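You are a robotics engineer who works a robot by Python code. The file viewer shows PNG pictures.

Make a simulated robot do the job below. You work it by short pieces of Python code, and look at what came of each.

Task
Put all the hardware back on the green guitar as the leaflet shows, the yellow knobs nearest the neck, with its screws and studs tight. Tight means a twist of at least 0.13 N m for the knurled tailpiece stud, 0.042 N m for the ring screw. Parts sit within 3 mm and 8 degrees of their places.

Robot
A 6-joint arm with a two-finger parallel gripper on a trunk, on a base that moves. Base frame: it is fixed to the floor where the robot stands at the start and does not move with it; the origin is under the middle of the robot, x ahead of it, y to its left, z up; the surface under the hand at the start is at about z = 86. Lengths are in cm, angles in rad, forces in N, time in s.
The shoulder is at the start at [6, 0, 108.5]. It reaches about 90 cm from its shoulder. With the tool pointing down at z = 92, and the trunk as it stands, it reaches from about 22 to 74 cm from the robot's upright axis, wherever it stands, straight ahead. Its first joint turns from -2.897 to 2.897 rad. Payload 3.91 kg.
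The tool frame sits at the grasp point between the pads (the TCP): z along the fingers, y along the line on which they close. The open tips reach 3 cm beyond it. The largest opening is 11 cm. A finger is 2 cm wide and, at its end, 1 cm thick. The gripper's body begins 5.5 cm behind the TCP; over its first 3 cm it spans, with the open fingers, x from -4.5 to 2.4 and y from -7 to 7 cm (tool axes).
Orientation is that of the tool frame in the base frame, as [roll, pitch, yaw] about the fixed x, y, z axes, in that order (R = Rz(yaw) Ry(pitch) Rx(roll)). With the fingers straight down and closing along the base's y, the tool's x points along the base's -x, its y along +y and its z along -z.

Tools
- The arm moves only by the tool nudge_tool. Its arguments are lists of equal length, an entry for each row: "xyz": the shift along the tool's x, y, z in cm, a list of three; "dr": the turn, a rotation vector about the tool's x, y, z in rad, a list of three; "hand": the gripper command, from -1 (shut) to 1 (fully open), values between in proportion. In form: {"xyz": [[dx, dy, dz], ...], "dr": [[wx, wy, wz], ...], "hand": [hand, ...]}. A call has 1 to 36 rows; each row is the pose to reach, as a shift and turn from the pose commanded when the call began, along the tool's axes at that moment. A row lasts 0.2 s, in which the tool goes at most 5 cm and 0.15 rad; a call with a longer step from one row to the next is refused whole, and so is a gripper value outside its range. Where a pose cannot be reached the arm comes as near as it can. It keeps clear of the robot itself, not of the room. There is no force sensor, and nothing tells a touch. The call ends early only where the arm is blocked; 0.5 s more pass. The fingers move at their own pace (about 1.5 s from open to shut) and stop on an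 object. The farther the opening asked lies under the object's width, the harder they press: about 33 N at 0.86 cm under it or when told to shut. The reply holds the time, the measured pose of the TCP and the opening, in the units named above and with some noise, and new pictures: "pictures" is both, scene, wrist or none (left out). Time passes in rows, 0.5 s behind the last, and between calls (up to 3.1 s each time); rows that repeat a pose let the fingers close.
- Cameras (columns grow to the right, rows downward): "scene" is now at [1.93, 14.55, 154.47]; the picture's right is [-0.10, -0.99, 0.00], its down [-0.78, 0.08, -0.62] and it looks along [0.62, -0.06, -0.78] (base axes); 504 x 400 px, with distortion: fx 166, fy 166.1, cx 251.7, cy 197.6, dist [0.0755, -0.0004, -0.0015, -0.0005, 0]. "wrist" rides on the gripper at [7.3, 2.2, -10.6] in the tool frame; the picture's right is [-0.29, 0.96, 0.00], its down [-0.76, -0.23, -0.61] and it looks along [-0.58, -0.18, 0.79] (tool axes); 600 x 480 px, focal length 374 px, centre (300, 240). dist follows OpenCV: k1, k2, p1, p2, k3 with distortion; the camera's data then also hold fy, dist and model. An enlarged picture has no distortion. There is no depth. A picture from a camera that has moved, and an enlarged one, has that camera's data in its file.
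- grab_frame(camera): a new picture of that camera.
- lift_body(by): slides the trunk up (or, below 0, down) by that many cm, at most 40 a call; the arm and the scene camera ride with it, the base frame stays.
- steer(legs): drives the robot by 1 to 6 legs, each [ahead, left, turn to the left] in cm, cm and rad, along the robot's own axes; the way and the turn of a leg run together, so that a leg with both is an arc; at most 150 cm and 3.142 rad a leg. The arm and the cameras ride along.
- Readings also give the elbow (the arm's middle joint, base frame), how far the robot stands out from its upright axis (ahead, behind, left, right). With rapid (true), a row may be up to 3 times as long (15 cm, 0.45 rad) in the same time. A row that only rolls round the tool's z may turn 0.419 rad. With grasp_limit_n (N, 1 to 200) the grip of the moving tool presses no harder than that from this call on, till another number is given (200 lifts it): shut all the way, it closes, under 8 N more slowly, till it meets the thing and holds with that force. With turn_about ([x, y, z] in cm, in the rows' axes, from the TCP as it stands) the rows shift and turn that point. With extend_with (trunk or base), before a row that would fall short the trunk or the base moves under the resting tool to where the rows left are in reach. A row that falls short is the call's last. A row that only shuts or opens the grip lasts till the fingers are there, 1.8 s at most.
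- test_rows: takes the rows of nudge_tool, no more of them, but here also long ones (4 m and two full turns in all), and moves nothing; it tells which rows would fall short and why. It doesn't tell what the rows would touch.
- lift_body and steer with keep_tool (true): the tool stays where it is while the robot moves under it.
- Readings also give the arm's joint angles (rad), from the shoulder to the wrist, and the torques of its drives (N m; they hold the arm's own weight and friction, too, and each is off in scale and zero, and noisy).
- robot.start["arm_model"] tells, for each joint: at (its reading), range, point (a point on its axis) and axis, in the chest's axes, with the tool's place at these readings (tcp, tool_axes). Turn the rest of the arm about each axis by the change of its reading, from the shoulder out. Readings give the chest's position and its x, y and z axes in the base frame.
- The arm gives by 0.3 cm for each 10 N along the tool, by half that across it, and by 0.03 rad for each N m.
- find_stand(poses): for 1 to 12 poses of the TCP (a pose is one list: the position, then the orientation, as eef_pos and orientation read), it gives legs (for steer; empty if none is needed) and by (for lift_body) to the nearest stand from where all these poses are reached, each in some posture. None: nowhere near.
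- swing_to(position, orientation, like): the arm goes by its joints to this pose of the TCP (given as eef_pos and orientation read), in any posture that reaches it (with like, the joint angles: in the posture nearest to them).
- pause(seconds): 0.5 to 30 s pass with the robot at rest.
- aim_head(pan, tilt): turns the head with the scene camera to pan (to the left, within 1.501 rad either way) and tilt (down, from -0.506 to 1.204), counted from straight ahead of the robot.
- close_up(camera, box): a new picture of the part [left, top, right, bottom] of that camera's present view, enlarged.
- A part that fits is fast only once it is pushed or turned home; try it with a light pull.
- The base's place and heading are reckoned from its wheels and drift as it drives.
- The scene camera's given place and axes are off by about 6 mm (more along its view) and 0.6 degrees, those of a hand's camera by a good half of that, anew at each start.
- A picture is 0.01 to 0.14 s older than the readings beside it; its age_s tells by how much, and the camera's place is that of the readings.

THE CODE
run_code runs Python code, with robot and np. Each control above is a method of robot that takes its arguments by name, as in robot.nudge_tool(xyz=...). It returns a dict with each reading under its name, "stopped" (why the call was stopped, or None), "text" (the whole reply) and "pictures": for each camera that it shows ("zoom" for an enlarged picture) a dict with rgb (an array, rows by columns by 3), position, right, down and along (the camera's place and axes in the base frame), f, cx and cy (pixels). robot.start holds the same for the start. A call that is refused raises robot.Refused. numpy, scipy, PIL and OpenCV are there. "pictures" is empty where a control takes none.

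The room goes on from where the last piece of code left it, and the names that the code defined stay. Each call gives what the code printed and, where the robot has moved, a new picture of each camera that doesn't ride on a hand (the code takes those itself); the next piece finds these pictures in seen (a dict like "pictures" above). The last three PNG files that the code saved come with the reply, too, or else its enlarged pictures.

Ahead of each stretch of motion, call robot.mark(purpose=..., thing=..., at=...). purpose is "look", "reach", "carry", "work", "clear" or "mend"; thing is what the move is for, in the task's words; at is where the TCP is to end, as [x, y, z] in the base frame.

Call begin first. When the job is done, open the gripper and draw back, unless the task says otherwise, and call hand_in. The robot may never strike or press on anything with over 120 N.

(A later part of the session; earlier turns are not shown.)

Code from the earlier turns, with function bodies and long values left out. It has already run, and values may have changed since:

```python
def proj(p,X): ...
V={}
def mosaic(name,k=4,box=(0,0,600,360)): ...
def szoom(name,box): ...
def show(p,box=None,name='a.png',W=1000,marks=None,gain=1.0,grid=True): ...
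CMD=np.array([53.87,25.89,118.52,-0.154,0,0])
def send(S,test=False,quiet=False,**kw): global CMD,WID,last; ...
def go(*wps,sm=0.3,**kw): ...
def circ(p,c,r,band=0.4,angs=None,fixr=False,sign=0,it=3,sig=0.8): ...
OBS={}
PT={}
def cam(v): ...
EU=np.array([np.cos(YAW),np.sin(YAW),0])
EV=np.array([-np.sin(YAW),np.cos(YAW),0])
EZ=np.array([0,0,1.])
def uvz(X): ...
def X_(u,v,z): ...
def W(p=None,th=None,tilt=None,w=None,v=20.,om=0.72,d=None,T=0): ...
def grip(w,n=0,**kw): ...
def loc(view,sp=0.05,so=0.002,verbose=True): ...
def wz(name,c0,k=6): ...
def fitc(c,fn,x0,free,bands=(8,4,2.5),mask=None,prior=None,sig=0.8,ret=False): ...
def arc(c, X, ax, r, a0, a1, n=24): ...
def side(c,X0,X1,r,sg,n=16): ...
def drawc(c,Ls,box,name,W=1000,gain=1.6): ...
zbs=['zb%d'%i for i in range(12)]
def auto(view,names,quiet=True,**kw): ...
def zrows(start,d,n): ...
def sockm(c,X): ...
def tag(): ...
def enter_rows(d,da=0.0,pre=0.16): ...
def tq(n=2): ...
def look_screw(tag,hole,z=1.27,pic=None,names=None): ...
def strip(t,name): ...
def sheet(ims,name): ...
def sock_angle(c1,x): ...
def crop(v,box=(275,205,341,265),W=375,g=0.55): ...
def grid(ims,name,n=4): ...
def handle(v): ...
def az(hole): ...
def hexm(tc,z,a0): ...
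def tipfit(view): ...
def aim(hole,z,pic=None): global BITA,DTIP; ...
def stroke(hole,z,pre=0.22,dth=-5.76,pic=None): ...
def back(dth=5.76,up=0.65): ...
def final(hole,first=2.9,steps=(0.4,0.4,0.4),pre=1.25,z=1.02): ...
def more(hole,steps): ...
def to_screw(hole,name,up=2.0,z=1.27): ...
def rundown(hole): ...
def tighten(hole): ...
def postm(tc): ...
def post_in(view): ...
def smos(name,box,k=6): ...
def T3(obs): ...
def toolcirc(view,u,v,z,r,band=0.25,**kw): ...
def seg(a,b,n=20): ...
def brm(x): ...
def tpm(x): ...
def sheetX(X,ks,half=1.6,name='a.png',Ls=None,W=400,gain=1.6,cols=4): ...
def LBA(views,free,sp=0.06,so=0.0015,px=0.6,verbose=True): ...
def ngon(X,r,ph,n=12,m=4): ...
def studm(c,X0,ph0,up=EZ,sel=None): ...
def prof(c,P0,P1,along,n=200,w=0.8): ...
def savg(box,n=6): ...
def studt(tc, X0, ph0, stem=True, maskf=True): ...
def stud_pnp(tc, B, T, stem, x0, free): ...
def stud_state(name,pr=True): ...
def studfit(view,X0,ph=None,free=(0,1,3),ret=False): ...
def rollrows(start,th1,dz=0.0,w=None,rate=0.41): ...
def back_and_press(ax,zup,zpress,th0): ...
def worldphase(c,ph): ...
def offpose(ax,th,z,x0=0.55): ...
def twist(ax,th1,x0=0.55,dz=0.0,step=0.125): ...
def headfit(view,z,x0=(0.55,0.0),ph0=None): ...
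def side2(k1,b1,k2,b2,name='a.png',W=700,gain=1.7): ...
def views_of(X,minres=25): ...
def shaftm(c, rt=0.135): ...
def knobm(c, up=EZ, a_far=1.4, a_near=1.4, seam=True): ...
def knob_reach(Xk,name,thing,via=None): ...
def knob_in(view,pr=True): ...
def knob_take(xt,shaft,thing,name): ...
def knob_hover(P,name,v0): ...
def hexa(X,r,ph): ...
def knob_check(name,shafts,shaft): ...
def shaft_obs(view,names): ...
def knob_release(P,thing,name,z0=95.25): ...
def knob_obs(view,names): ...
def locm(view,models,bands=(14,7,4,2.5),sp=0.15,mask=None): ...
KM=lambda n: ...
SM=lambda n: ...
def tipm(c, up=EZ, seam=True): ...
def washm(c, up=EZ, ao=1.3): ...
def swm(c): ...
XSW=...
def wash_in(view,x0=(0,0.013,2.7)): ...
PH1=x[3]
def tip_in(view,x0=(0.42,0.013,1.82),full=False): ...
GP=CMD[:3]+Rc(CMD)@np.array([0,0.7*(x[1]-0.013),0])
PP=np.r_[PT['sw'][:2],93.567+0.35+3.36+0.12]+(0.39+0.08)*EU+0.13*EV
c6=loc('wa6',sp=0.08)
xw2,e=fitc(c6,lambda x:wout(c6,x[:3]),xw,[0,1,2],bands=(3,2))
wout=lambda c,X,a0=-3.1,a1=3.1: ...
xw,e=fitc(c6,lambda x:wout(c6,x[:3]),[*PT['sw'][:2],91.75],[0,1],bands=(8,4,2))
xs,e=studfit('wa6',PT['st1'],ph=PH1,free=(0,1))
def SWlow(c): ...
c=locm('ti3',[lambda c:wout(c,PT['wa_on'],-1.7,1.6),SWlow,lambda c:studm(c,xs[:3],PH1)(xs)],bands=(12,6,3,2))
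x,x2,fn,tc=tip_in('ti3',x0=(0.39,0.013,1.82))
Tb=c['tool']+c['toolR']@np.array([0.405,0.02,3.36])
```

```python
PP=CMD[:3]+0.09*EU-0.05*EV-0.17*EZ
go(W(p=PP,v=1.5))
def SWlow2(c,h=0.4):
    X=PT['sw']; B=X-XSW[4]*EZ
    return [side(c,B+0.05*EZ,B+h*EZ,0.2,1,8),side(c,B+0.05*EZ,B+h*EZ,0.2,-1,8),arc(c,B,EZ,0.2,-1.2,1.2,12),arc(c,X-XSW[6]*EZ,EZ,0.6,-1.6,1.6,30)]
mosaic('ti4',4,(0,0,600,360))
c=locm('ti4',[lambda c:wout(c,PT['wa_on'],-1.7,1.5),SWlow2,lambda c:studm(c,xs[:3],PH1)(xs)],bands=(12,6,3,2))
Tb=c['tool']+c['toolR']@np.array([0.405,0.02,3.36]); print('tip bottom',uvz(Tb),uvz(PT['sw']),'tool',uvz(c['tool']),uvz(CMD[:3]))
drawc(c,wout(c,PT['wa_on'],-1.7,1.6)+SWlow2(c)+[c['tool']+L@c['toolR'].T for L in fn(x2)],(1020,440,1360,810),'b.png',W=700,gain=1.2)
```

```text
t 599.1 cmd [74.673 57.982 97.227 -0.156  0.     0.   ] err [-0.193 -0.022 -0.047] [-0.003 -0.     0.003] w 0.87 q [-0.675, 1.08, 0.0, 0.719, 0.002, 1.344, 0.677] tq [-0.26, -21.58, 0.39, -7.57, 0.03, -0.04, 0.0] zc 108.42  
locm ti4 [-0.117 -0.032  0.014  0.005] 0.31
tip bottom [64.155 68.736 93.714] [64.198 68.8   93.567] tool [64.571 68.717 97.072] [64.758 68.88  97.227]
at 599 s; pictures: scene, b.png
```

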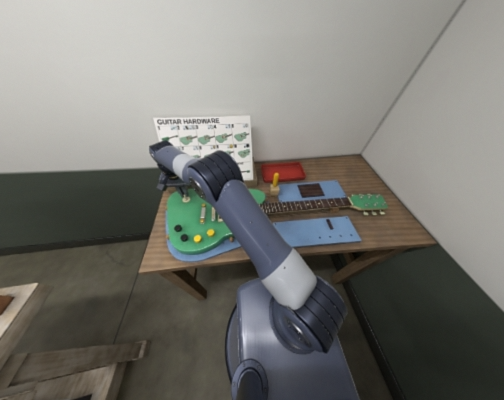

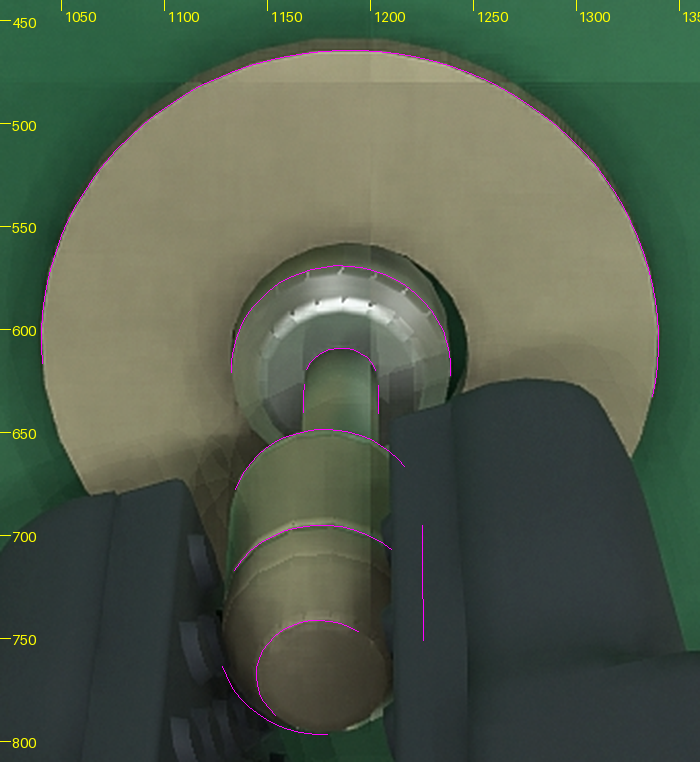

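```python
PP=CMD[:3]+0.03*EU+0.025*EV
go(W(p=PP-0.05*EZ,T=0.3),W(p=PP-0.55*EZ,v=1.5))
def tipchk(name):
    mosaic(name,4,(0,0,600,360))
    c=locm(name,[lambda c:wout(c,PT['wa_on'],-1.6,1.35),lambda c:SWlow2(c)[2:],lambda c:studm(c,xs[:3],PH1)(xs)],bands=(12,6,3,2))
    x,x2_,fn,tc=tip_in(name,x0=(0.39,0.013,1.82))
    Tb=c['tool']+c['toolR']@np.array([0.405,0.02,3.36]); print('tip bottom',uvz(Tb),uvz(PT['sw']),'tool',uvz(c['tool']),uvz(CMD[:3]))
    drawc(c,wout(c,PT['wa_on'],-1.7,1.6)+SWlow2(c)[2:]+[c['tool']+L@c['toolR'].T for L in fn(x2)],(1020,440,1360,810),'b.png',W=700,gain=1.2)
tipchk('ti5')
```

```text
t 600.3 cmd [74.707 58.002 96.677 -0.156  0.     0.   ] err [-0.017  0.008 -0.117] [-0.003  0.     0.005] w 0.87 q [-0.675, 1.091, 0.0, 0.714, 0.002, 1.34, 0.677] tq [-0.17, -21.78, 0.28, -7.36, -0.04, -0.24, 0.01] zc 108.42  
locm ti5 [ 0.097  0.065 -0.02   0.002] 0.27
tip in hand [0.392 0.011 1.82  0.    0.   ] 0.66 [0.389 0.006 1.82  0.008 0.014] 0.41
tip bottom [64.224 68.802 93.225] [64.198 68.8   93.567] tool [64.649 68.792 96.583] [64.788 68.905 96.677]
at 600 s; pictures: scene, b.png
```

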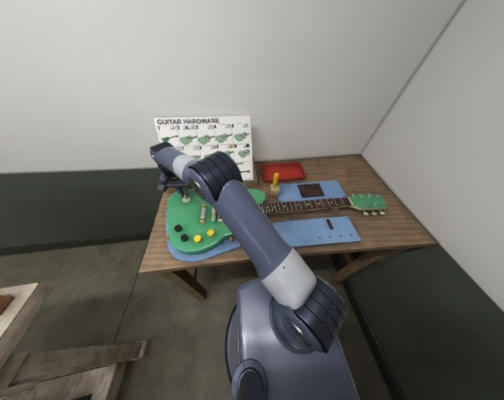

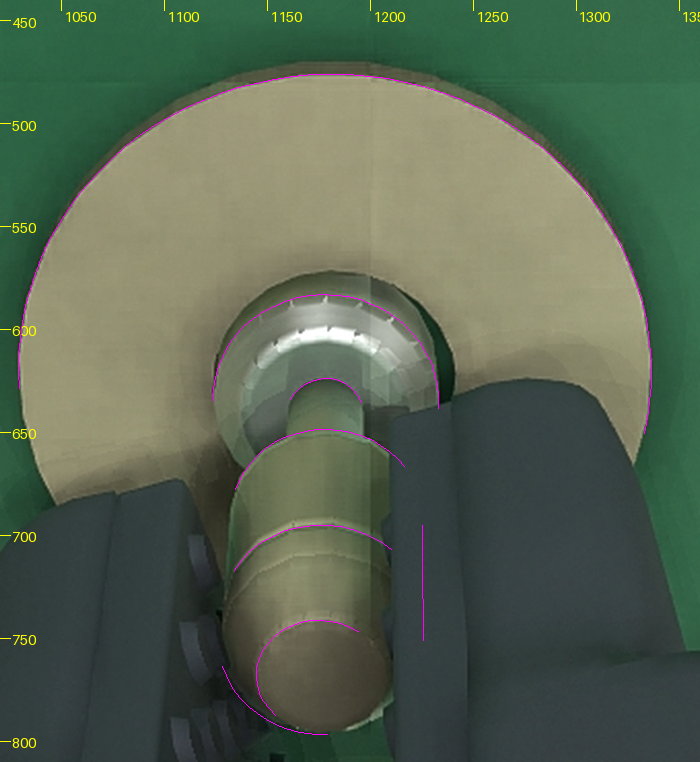

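```python
robot.mark(purpose='work',thing='switch tip',at=list(PP-1.5*EZ))
go(W(p=PP-1.52*EZ-0.01*EU,v=1.5))
tipchk('ti6')
```

```text
t 601.5 cmd [74.697 58.004 95.707 -0.156  0.     0.   ] err [-0.147  0.036  0.203] [-0.003  0.001  0.001] w 0.87 q [-0.675, 1.098, 0.0, 0.723, 0.002, 1.321, 0.679] tq [-0.83, -17.36, 0.28, -6.13, 0.03, -0.26, 0.06] zc 108.44  
locm ti6 [-0.015  0.063 -0.091  0.003] 0.25
tip in hand [0.395 0.023 1.82  0.    0.   ] 0.51 [0.389 0.007 1.82  0.008 0.015] 0.34
tip bottom [64.203 68.822 92.573] [64.198 68.8   93.567] tool [64.611 68.802 95.932] [64.778 68.905 95.707]
at 602 s; pictures: scene, b.png
```

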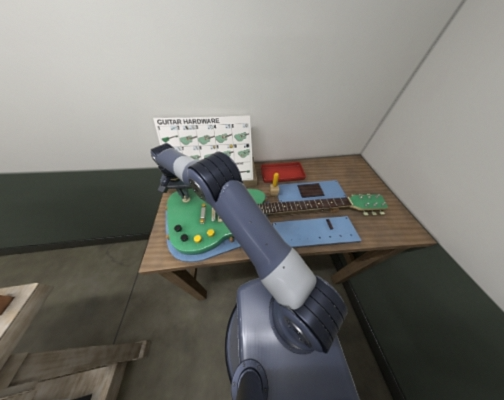

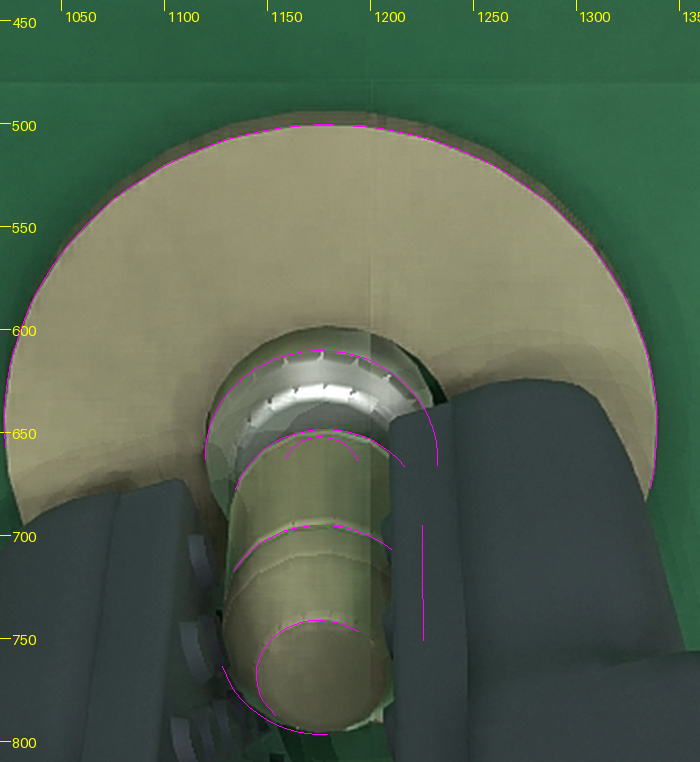

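```python
go(W(p=np.r_[CMD[:2],96.2],v=2))
tipchk('ti7')
```

```text
t 602.5 cmd [74.697 58.004 96.2   -0.156  0.     0.   ] err [-0.127 -0.024 -0.14 ] [-0.003 -0.     0.003] w 0.87 q [-0.675, 1.096, 0.0, 0.721, 0.002, 1.326, 0.679] tq [-0.52, -21.67, 0.28, -7.36, 0.02, -0.06, 0.02] zc 108.42  
locm ti7 [-0.112  0.054  0.012  0.001] 0.27
tip in hand [0.396 0.023 1.82  0.    0.   ] 0.53 [0.39  0.009 1.82  0.008 0.014] 0.31
tip bottom [64.192 68.828 92.714] [64.198 68.8   93.567] tool [64.608 68.814 96.073] [64.778 68.905 96.2  ]
at 603 s; pictures: scene, b.png
```

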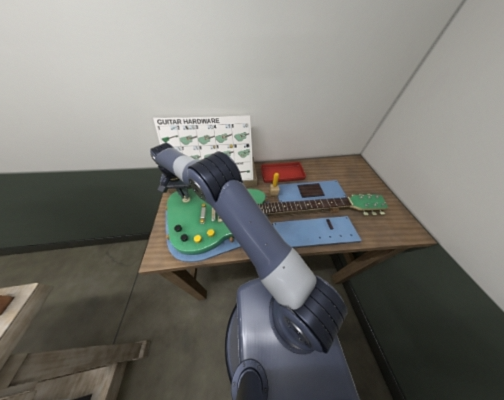

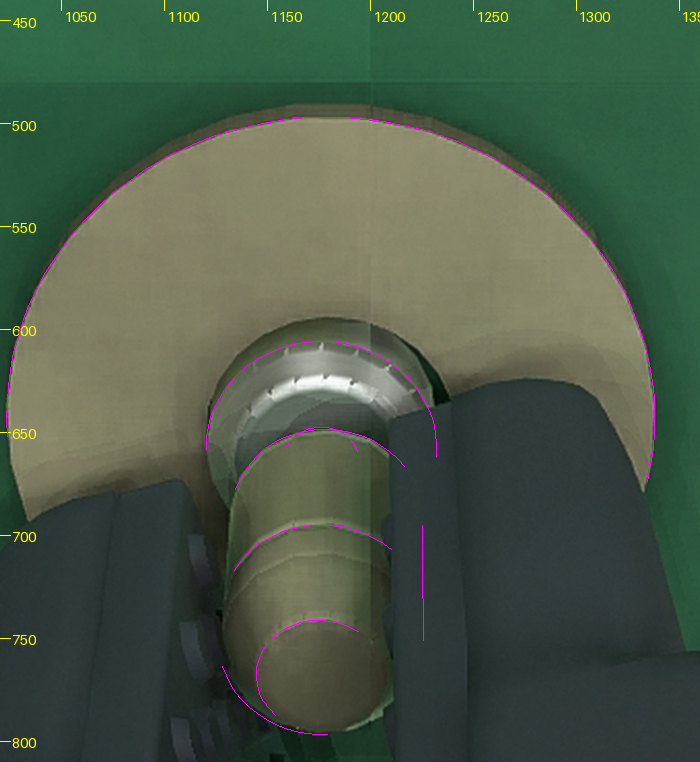

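```python
go(W(p=np.r_[CMD[:2],95.38],v=1.5),grasp_limit_n=200)
tipchk('ti8')
```

```text
t 603.6 cmd [74.697 58.004 95.38  -0.156  0.     0.   ] err [ 0.013 -0.074  0.66 ] [-0.003  0.001  0.001] w 0.87 q [-0.675, 1.101, 0.0, 0.717, 0.002, 1.325, 0.679] tq [0.33, -14.48, 0.2, -4.81, 0.0, -0.8, 0.01] zc 108.44  
locm ti8 [-0.078  0.011 -0.114  0.002] 0.26
tip in hand [0.396 0.02  1.82  0.    0.   ] 0.47 [0.389 0.007 1.82  0.008 0.014] 0.3
tip bottom [64.213 68.837 92.557] [64.198 68.8   93.567] tool [64.624 68.822 95.916] [64.778 68.905 95.38 ]
at 604 s; pictures: scene, b.png
```

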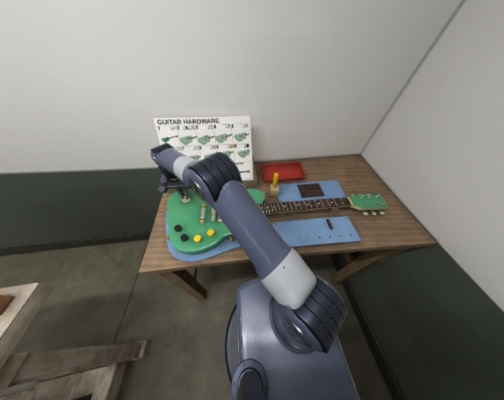

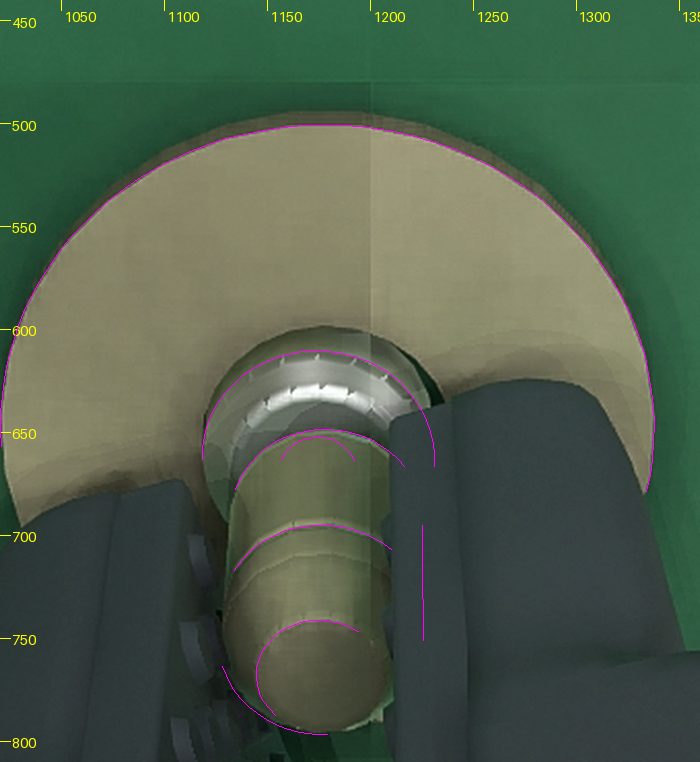

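```python
go(W(p=np.r_[CMD[:2],96.17],v=2))
tipchk('ti9')
```

```text
t 604.7 cmd [74.697 58.004 96.17  -0.156  0.     0.   ] err [-0.077 -0.074 -0.15 ] [ 0.002 -0.002  0.007] w 0.87 q [-0.675, 1.098, 0.0, 0.719, 0.003, 1.332, 0.677] tq [0.42, -22.01, 0.2, -8.36, -0.26, -0.55, 0.03] zc 108.51  
locm ti9 [-0.003  0.069  0.084  0.002] 0.29
tip in hand [0.396 0.022 1.82  0.    0.   ] 0.52 [0.39  0.01  1.82  0.007 0.013] 0.3
tip bottom [64.15  68.813 92.679] [64.198 68.8   93.567] tool [64.572 68.805 96.037] [64.778 68.905 96.17 ]
at 605 s; pictures: scene, b.png
```

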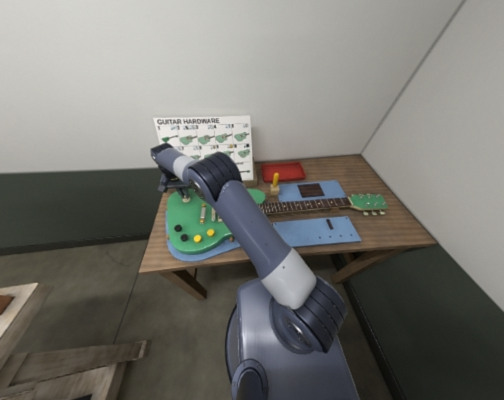

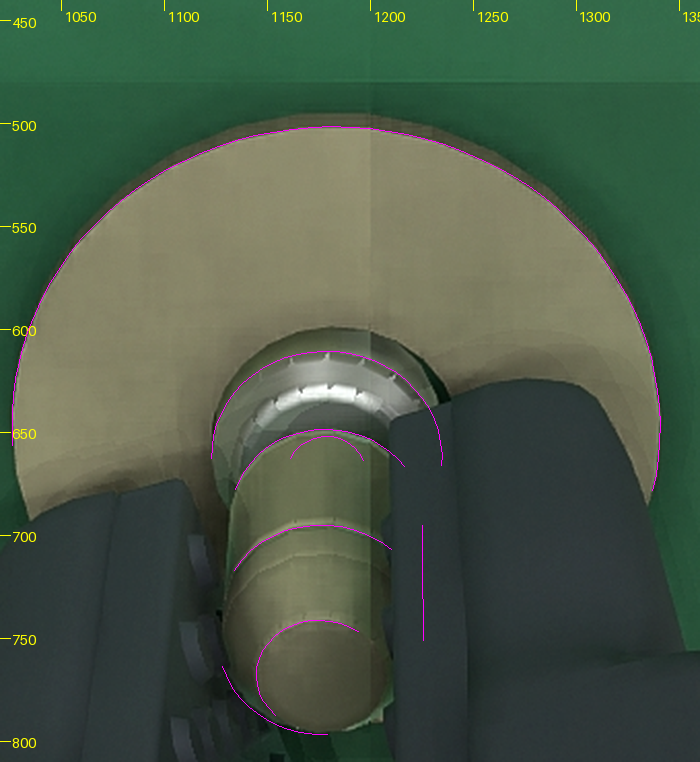

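```python
go(W(p=np.r_[CMD[:2],95.65],v=2))
robot.mark(purpose='clear',thing='switch tip',at=list(np.r_[CMD[:2],99.0]))
send([np.r_[CMD[:2],95.85,CMD[3:],2.6]]*2)
go(W(p=np.r_[CMD[:2],99.0],v=10))
mosaic('tiA',4,(0,0,600,360))
c=locm('tiA',[lambda c:wout(c,PT['wa_on'],-2.2,2.2),lambda c:SWlow2(c)[3:],lambda c:studm(c,xs[:3],PH1)(xs)],bands=(14,7,3,2))
x,e=fitc(c,tipm(c),[*PT['sw'][:2],94.11,0.477,1.54,0.55,0.25,0.27],[1,2],bands=(8,4,2.5)); print('tip top',uvz(x[:3]),e,'bottom',x[2]-1.54)
u=proj(c,PT['sw']); drawc(c,tipm(c)(x),(u[0]-200,u[1]-240,u[0]+200,u[1]+120),'b.png',W=900,gain=1.2)
show(V['tiA'],None,'a.png',1400,gain=1.3)
ck=cam('kn0'); xk_,e=fitc(ck,knobm(ck,a_far=0.6),[*X_(46.268,26.057,89.51),1.345,1.555,0.5,0.13],[0,1],bands=(4,2.5))
y,e=fitc(ck,lambda y:[arc(ck,xk_[:3]-y[0]*EZ,EZ,1.345,-0.9,0.9,24)],[0.48],[0],bands=(4,2)); print('knob seam from bottom',1.555-y[0],e)
```

```text
t 605.6 cmd [74.697 58.004 95.65  -0.156  0.     0.   ] err [-0.087 -0.084  0.37 ] [-0.003  0.     0.004] w 0.87 q [-0.675, 1.098, 0.0, 0.721, 0.003, 1.326, 0.677] tq [0.01, -15.49, 0.2, -5.56, -0.25, -0.78, 0.04] zc 108.54  
t 606.2 cmd [74.697 58.004 95.85  -0.156  0.     0.   ] err [-0.027  0.026 -0.06 ] [-0.003 -0.002  0.006] w 2.58 q [-0.675, 1.101, 0.0, 0.721, 0.003, 1.323, 0.677] tq [-0.42, -21.43, 0.24, -7.3, 0.01, -0.04, 0.02] zc 108.51  
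t 607.3 cmd [74.697 58.004 99.    -0.156  0.     0.   ] err [-0.067  0.036 -0.05 ] [-0.003 -0.002  0.006] w 2.58 q [-0.675, 1.068, 0.0, 0.688, 0.003, 1.389, 0.677] tq [-1.12, -21.52, 0.25, -8.02, 0.04, 0.11, 0.07] zc 108.52  
locm tiA [0.04  0.003 0.038 0.003] 0.25
tip top [64.199 68.793 94.123] 0.31394785598584907 bottom 92.58314700792447
knob seam from bottom 1.0624028166043151 0.31671805192148594
at 607 s; pictures: scene, b.png, a.png
```

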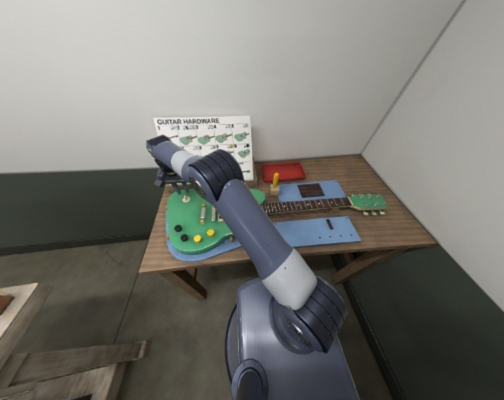

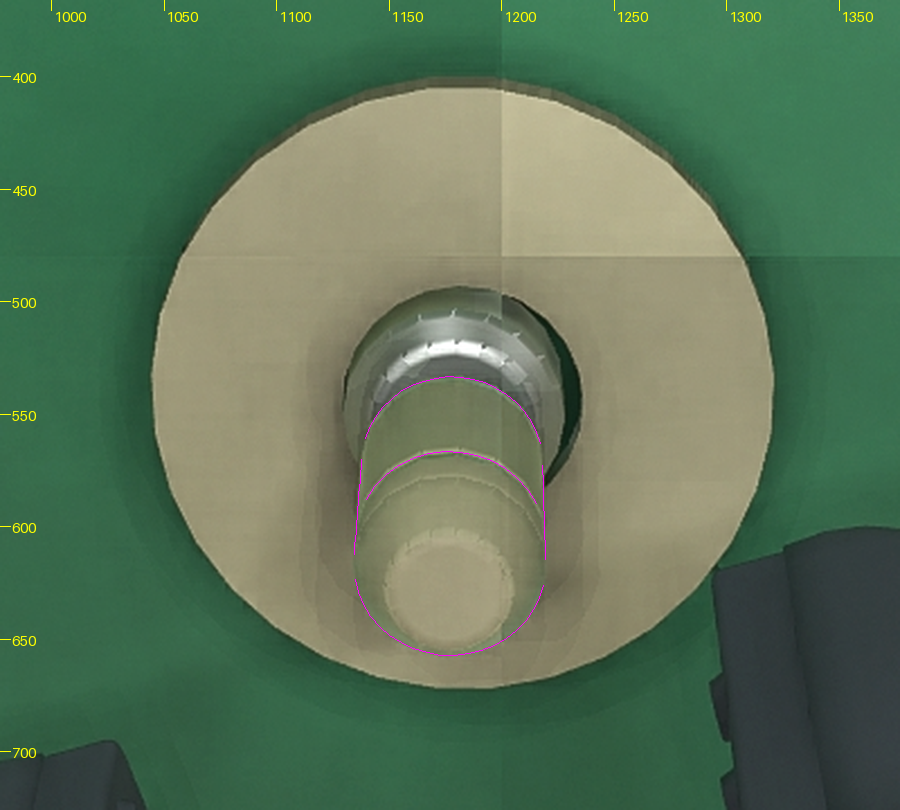

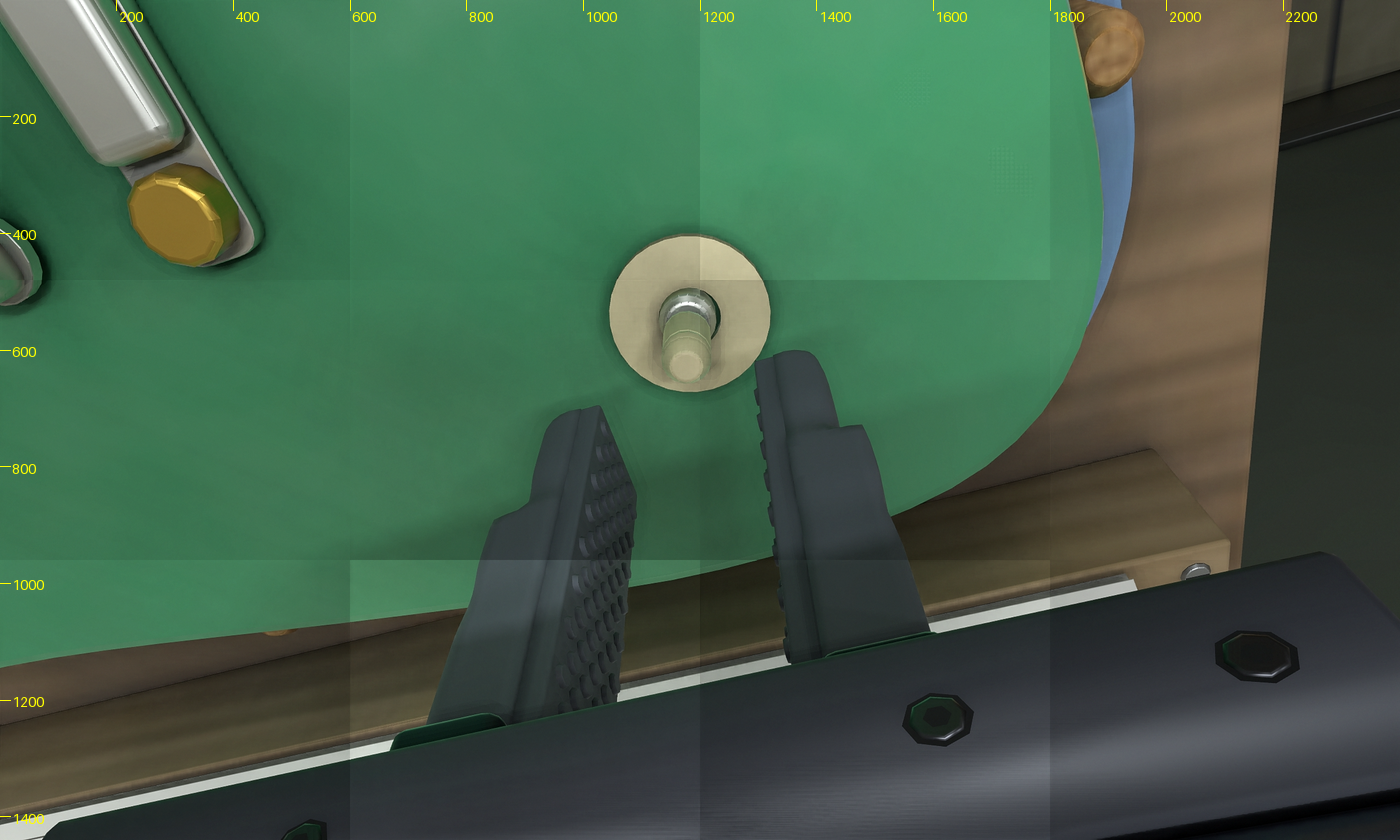

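```python
PE=X_(52,55,110.0)
robot.mark(purpose='clear',thing='guitar',at=list(PE))
go(W(p=X_(61,66,104.0),w=11.0,v=18),W(p=PE,v=18))
mosaic('fin',4,(0,0,600,360)); show(V['fin'],None,'a.png',1500,gain=1.3)
p=szoom('sfin',[150,110,300,270]); show(p,None,'b.png',1000,grid=False)
p=szoom('sfin2',[250,150,400,270]); show(p,None,'c.png',1000,grid=False)
```

```text
t 609.5 cmd [ 59.914  46.253 110.     -0.156   0.      0.   ] err [ 0.066 -0.003  0.1  ] [-0.002  0.     0.004] w 10.97 q [-0.611, 0.442, 0.0, 1.407, 0.002, 1.297, 0.613] tq [-0.75, -12.18, 0.34, -7.97, 0.0, 0.08, 0.06] zc 108.52
at 610 s; pictures: scene, a.png, b.png, c.png
```

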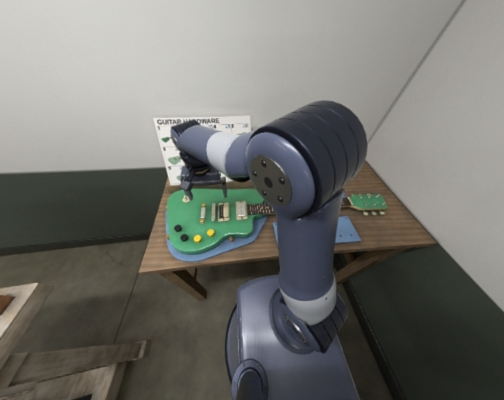

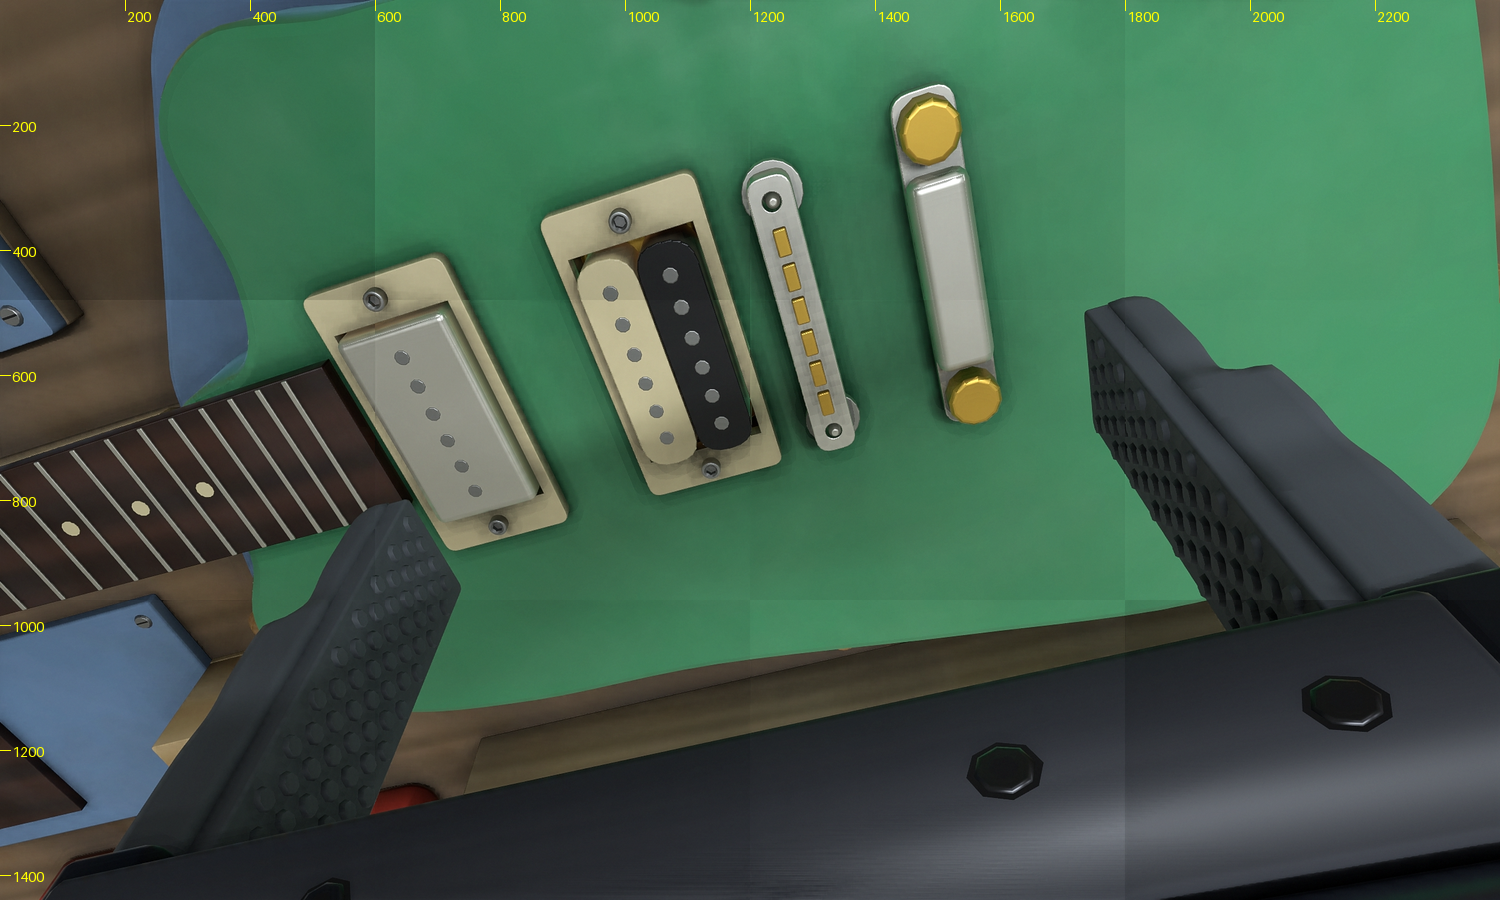

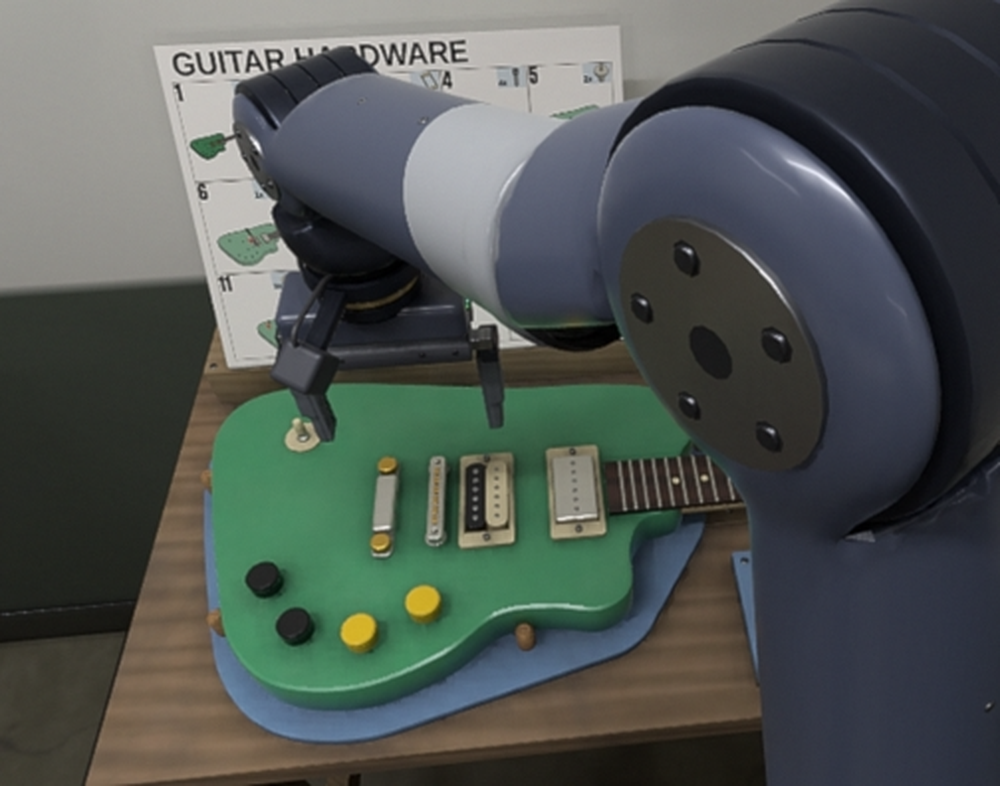

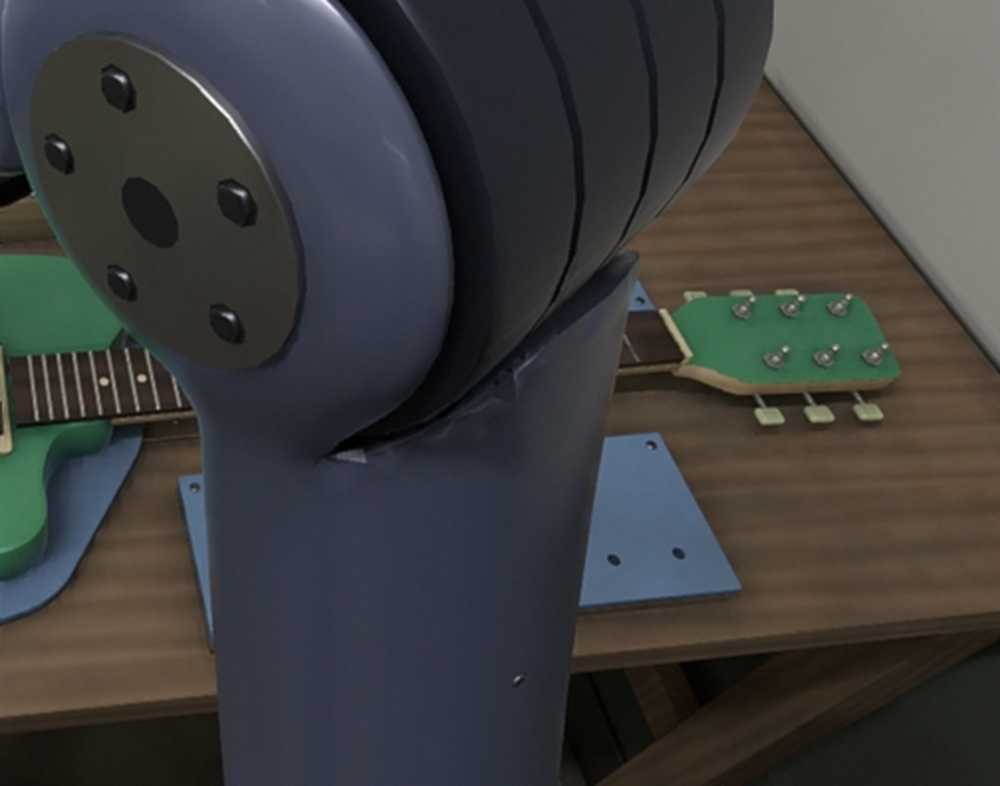

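```python
print(auto('fin',zbs)); c=loc('fin')
for n,X0 in (('bf',X_(58.92,55.81,92.95)),('bn',X_(51.52,55.8,92.95))):
    obs=[]
    for k in ('fin','st8','sh0','sk0e','sk5','tp4'):
        cc=cam(k); u=proj(cc,X0)
        if 50<u[0]<2350 and 50<u[1]<1425-0.2115*u[0]-40:
            X,r,e=circ(cc,X0,0.285,band=0.2)
            if e<0.008 and abs(r-0.285)<0.03: obs.append((k,proj(cc,X)))
    X,res=T3(obs); print(n,uvz(X),[k for k,_ in obs],res)
for n in ('bu1','bu2'):
    x,e=studfit('fin',np.r_[PT[n][:2],92.95],free=(0,1,3)); print(n,uvz(x[:3]),'phase',x[3]%(np.pi/6),round(e,2),uvz(PT[n]))
x,e=studfit('sk6',np.r_[PT['bu2'][:2],92.95],free=(0,1,3)); print('earlier phases',PH1,x[3]%(np.pi/6))
c=locm('kl4',[KM('kb3'),KM('kb4')])
x,e=fitc(c,knobm(c),[*PT['p2'][:2],93.52,1.345,1.555,0.5,0.13],[1,2],bands=(8,4,2.5)); print('knob on p2',uvz(x[:3]),e)
```

```text
12
loc fin 12 dp [ 0.06   0.096 -0.063] [ 2.805 -0.483  1.491] res [ 0.1 -0.2  0.1 -0.2  0.2 -0.1  0.2  0.3  0.3  0.1  0.2  0.4 -0.2 -0.4 -0.  -0.4 -0.1 -0.1 -0.2  0.  -0.1  0.  -0.1  0.4]
bf [58.979 55.79  92.936] ['fin', 'st8', 'sh0', 'sk0e', 'sk5'] [array([-0.4, -0.6]), array([0.1, 0.3]), array([ 0.2, -0.1]), array([ 0.6, -0.2]), array([0.7, 0.5])]
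bn [51.581 55.78  92.927] ['fin', 'st8', 'sk0e', 'sk5', 'tp4'] [array([-0.4,  0.5]), array([0.5, 0.1]), array([-0.4,  0.7]), array([ 0.7, -0.5]), array([0.3, 0.4])]
bu1 [59.324 60.401 92.95 ] phase 0.17111323505215267 0.29 [59.296 60.391 91.867]
bu2 [51.114 60.397 92.95 ] phase 0.12654429137868894 0.32 [51.101 60.374 91.885]
earlier phases 0.16340389643681125 0.1368403775043579
locm kl4 [-0.002 -0.066 -0.104  0.002] 0.34
knob on p2 [43.933 66.452 93.54 ] 0.44448588730177563
at 610 s; pictures: none, as the robot has not moved
```

Request:
hand_in()

```text
Handed in.
```

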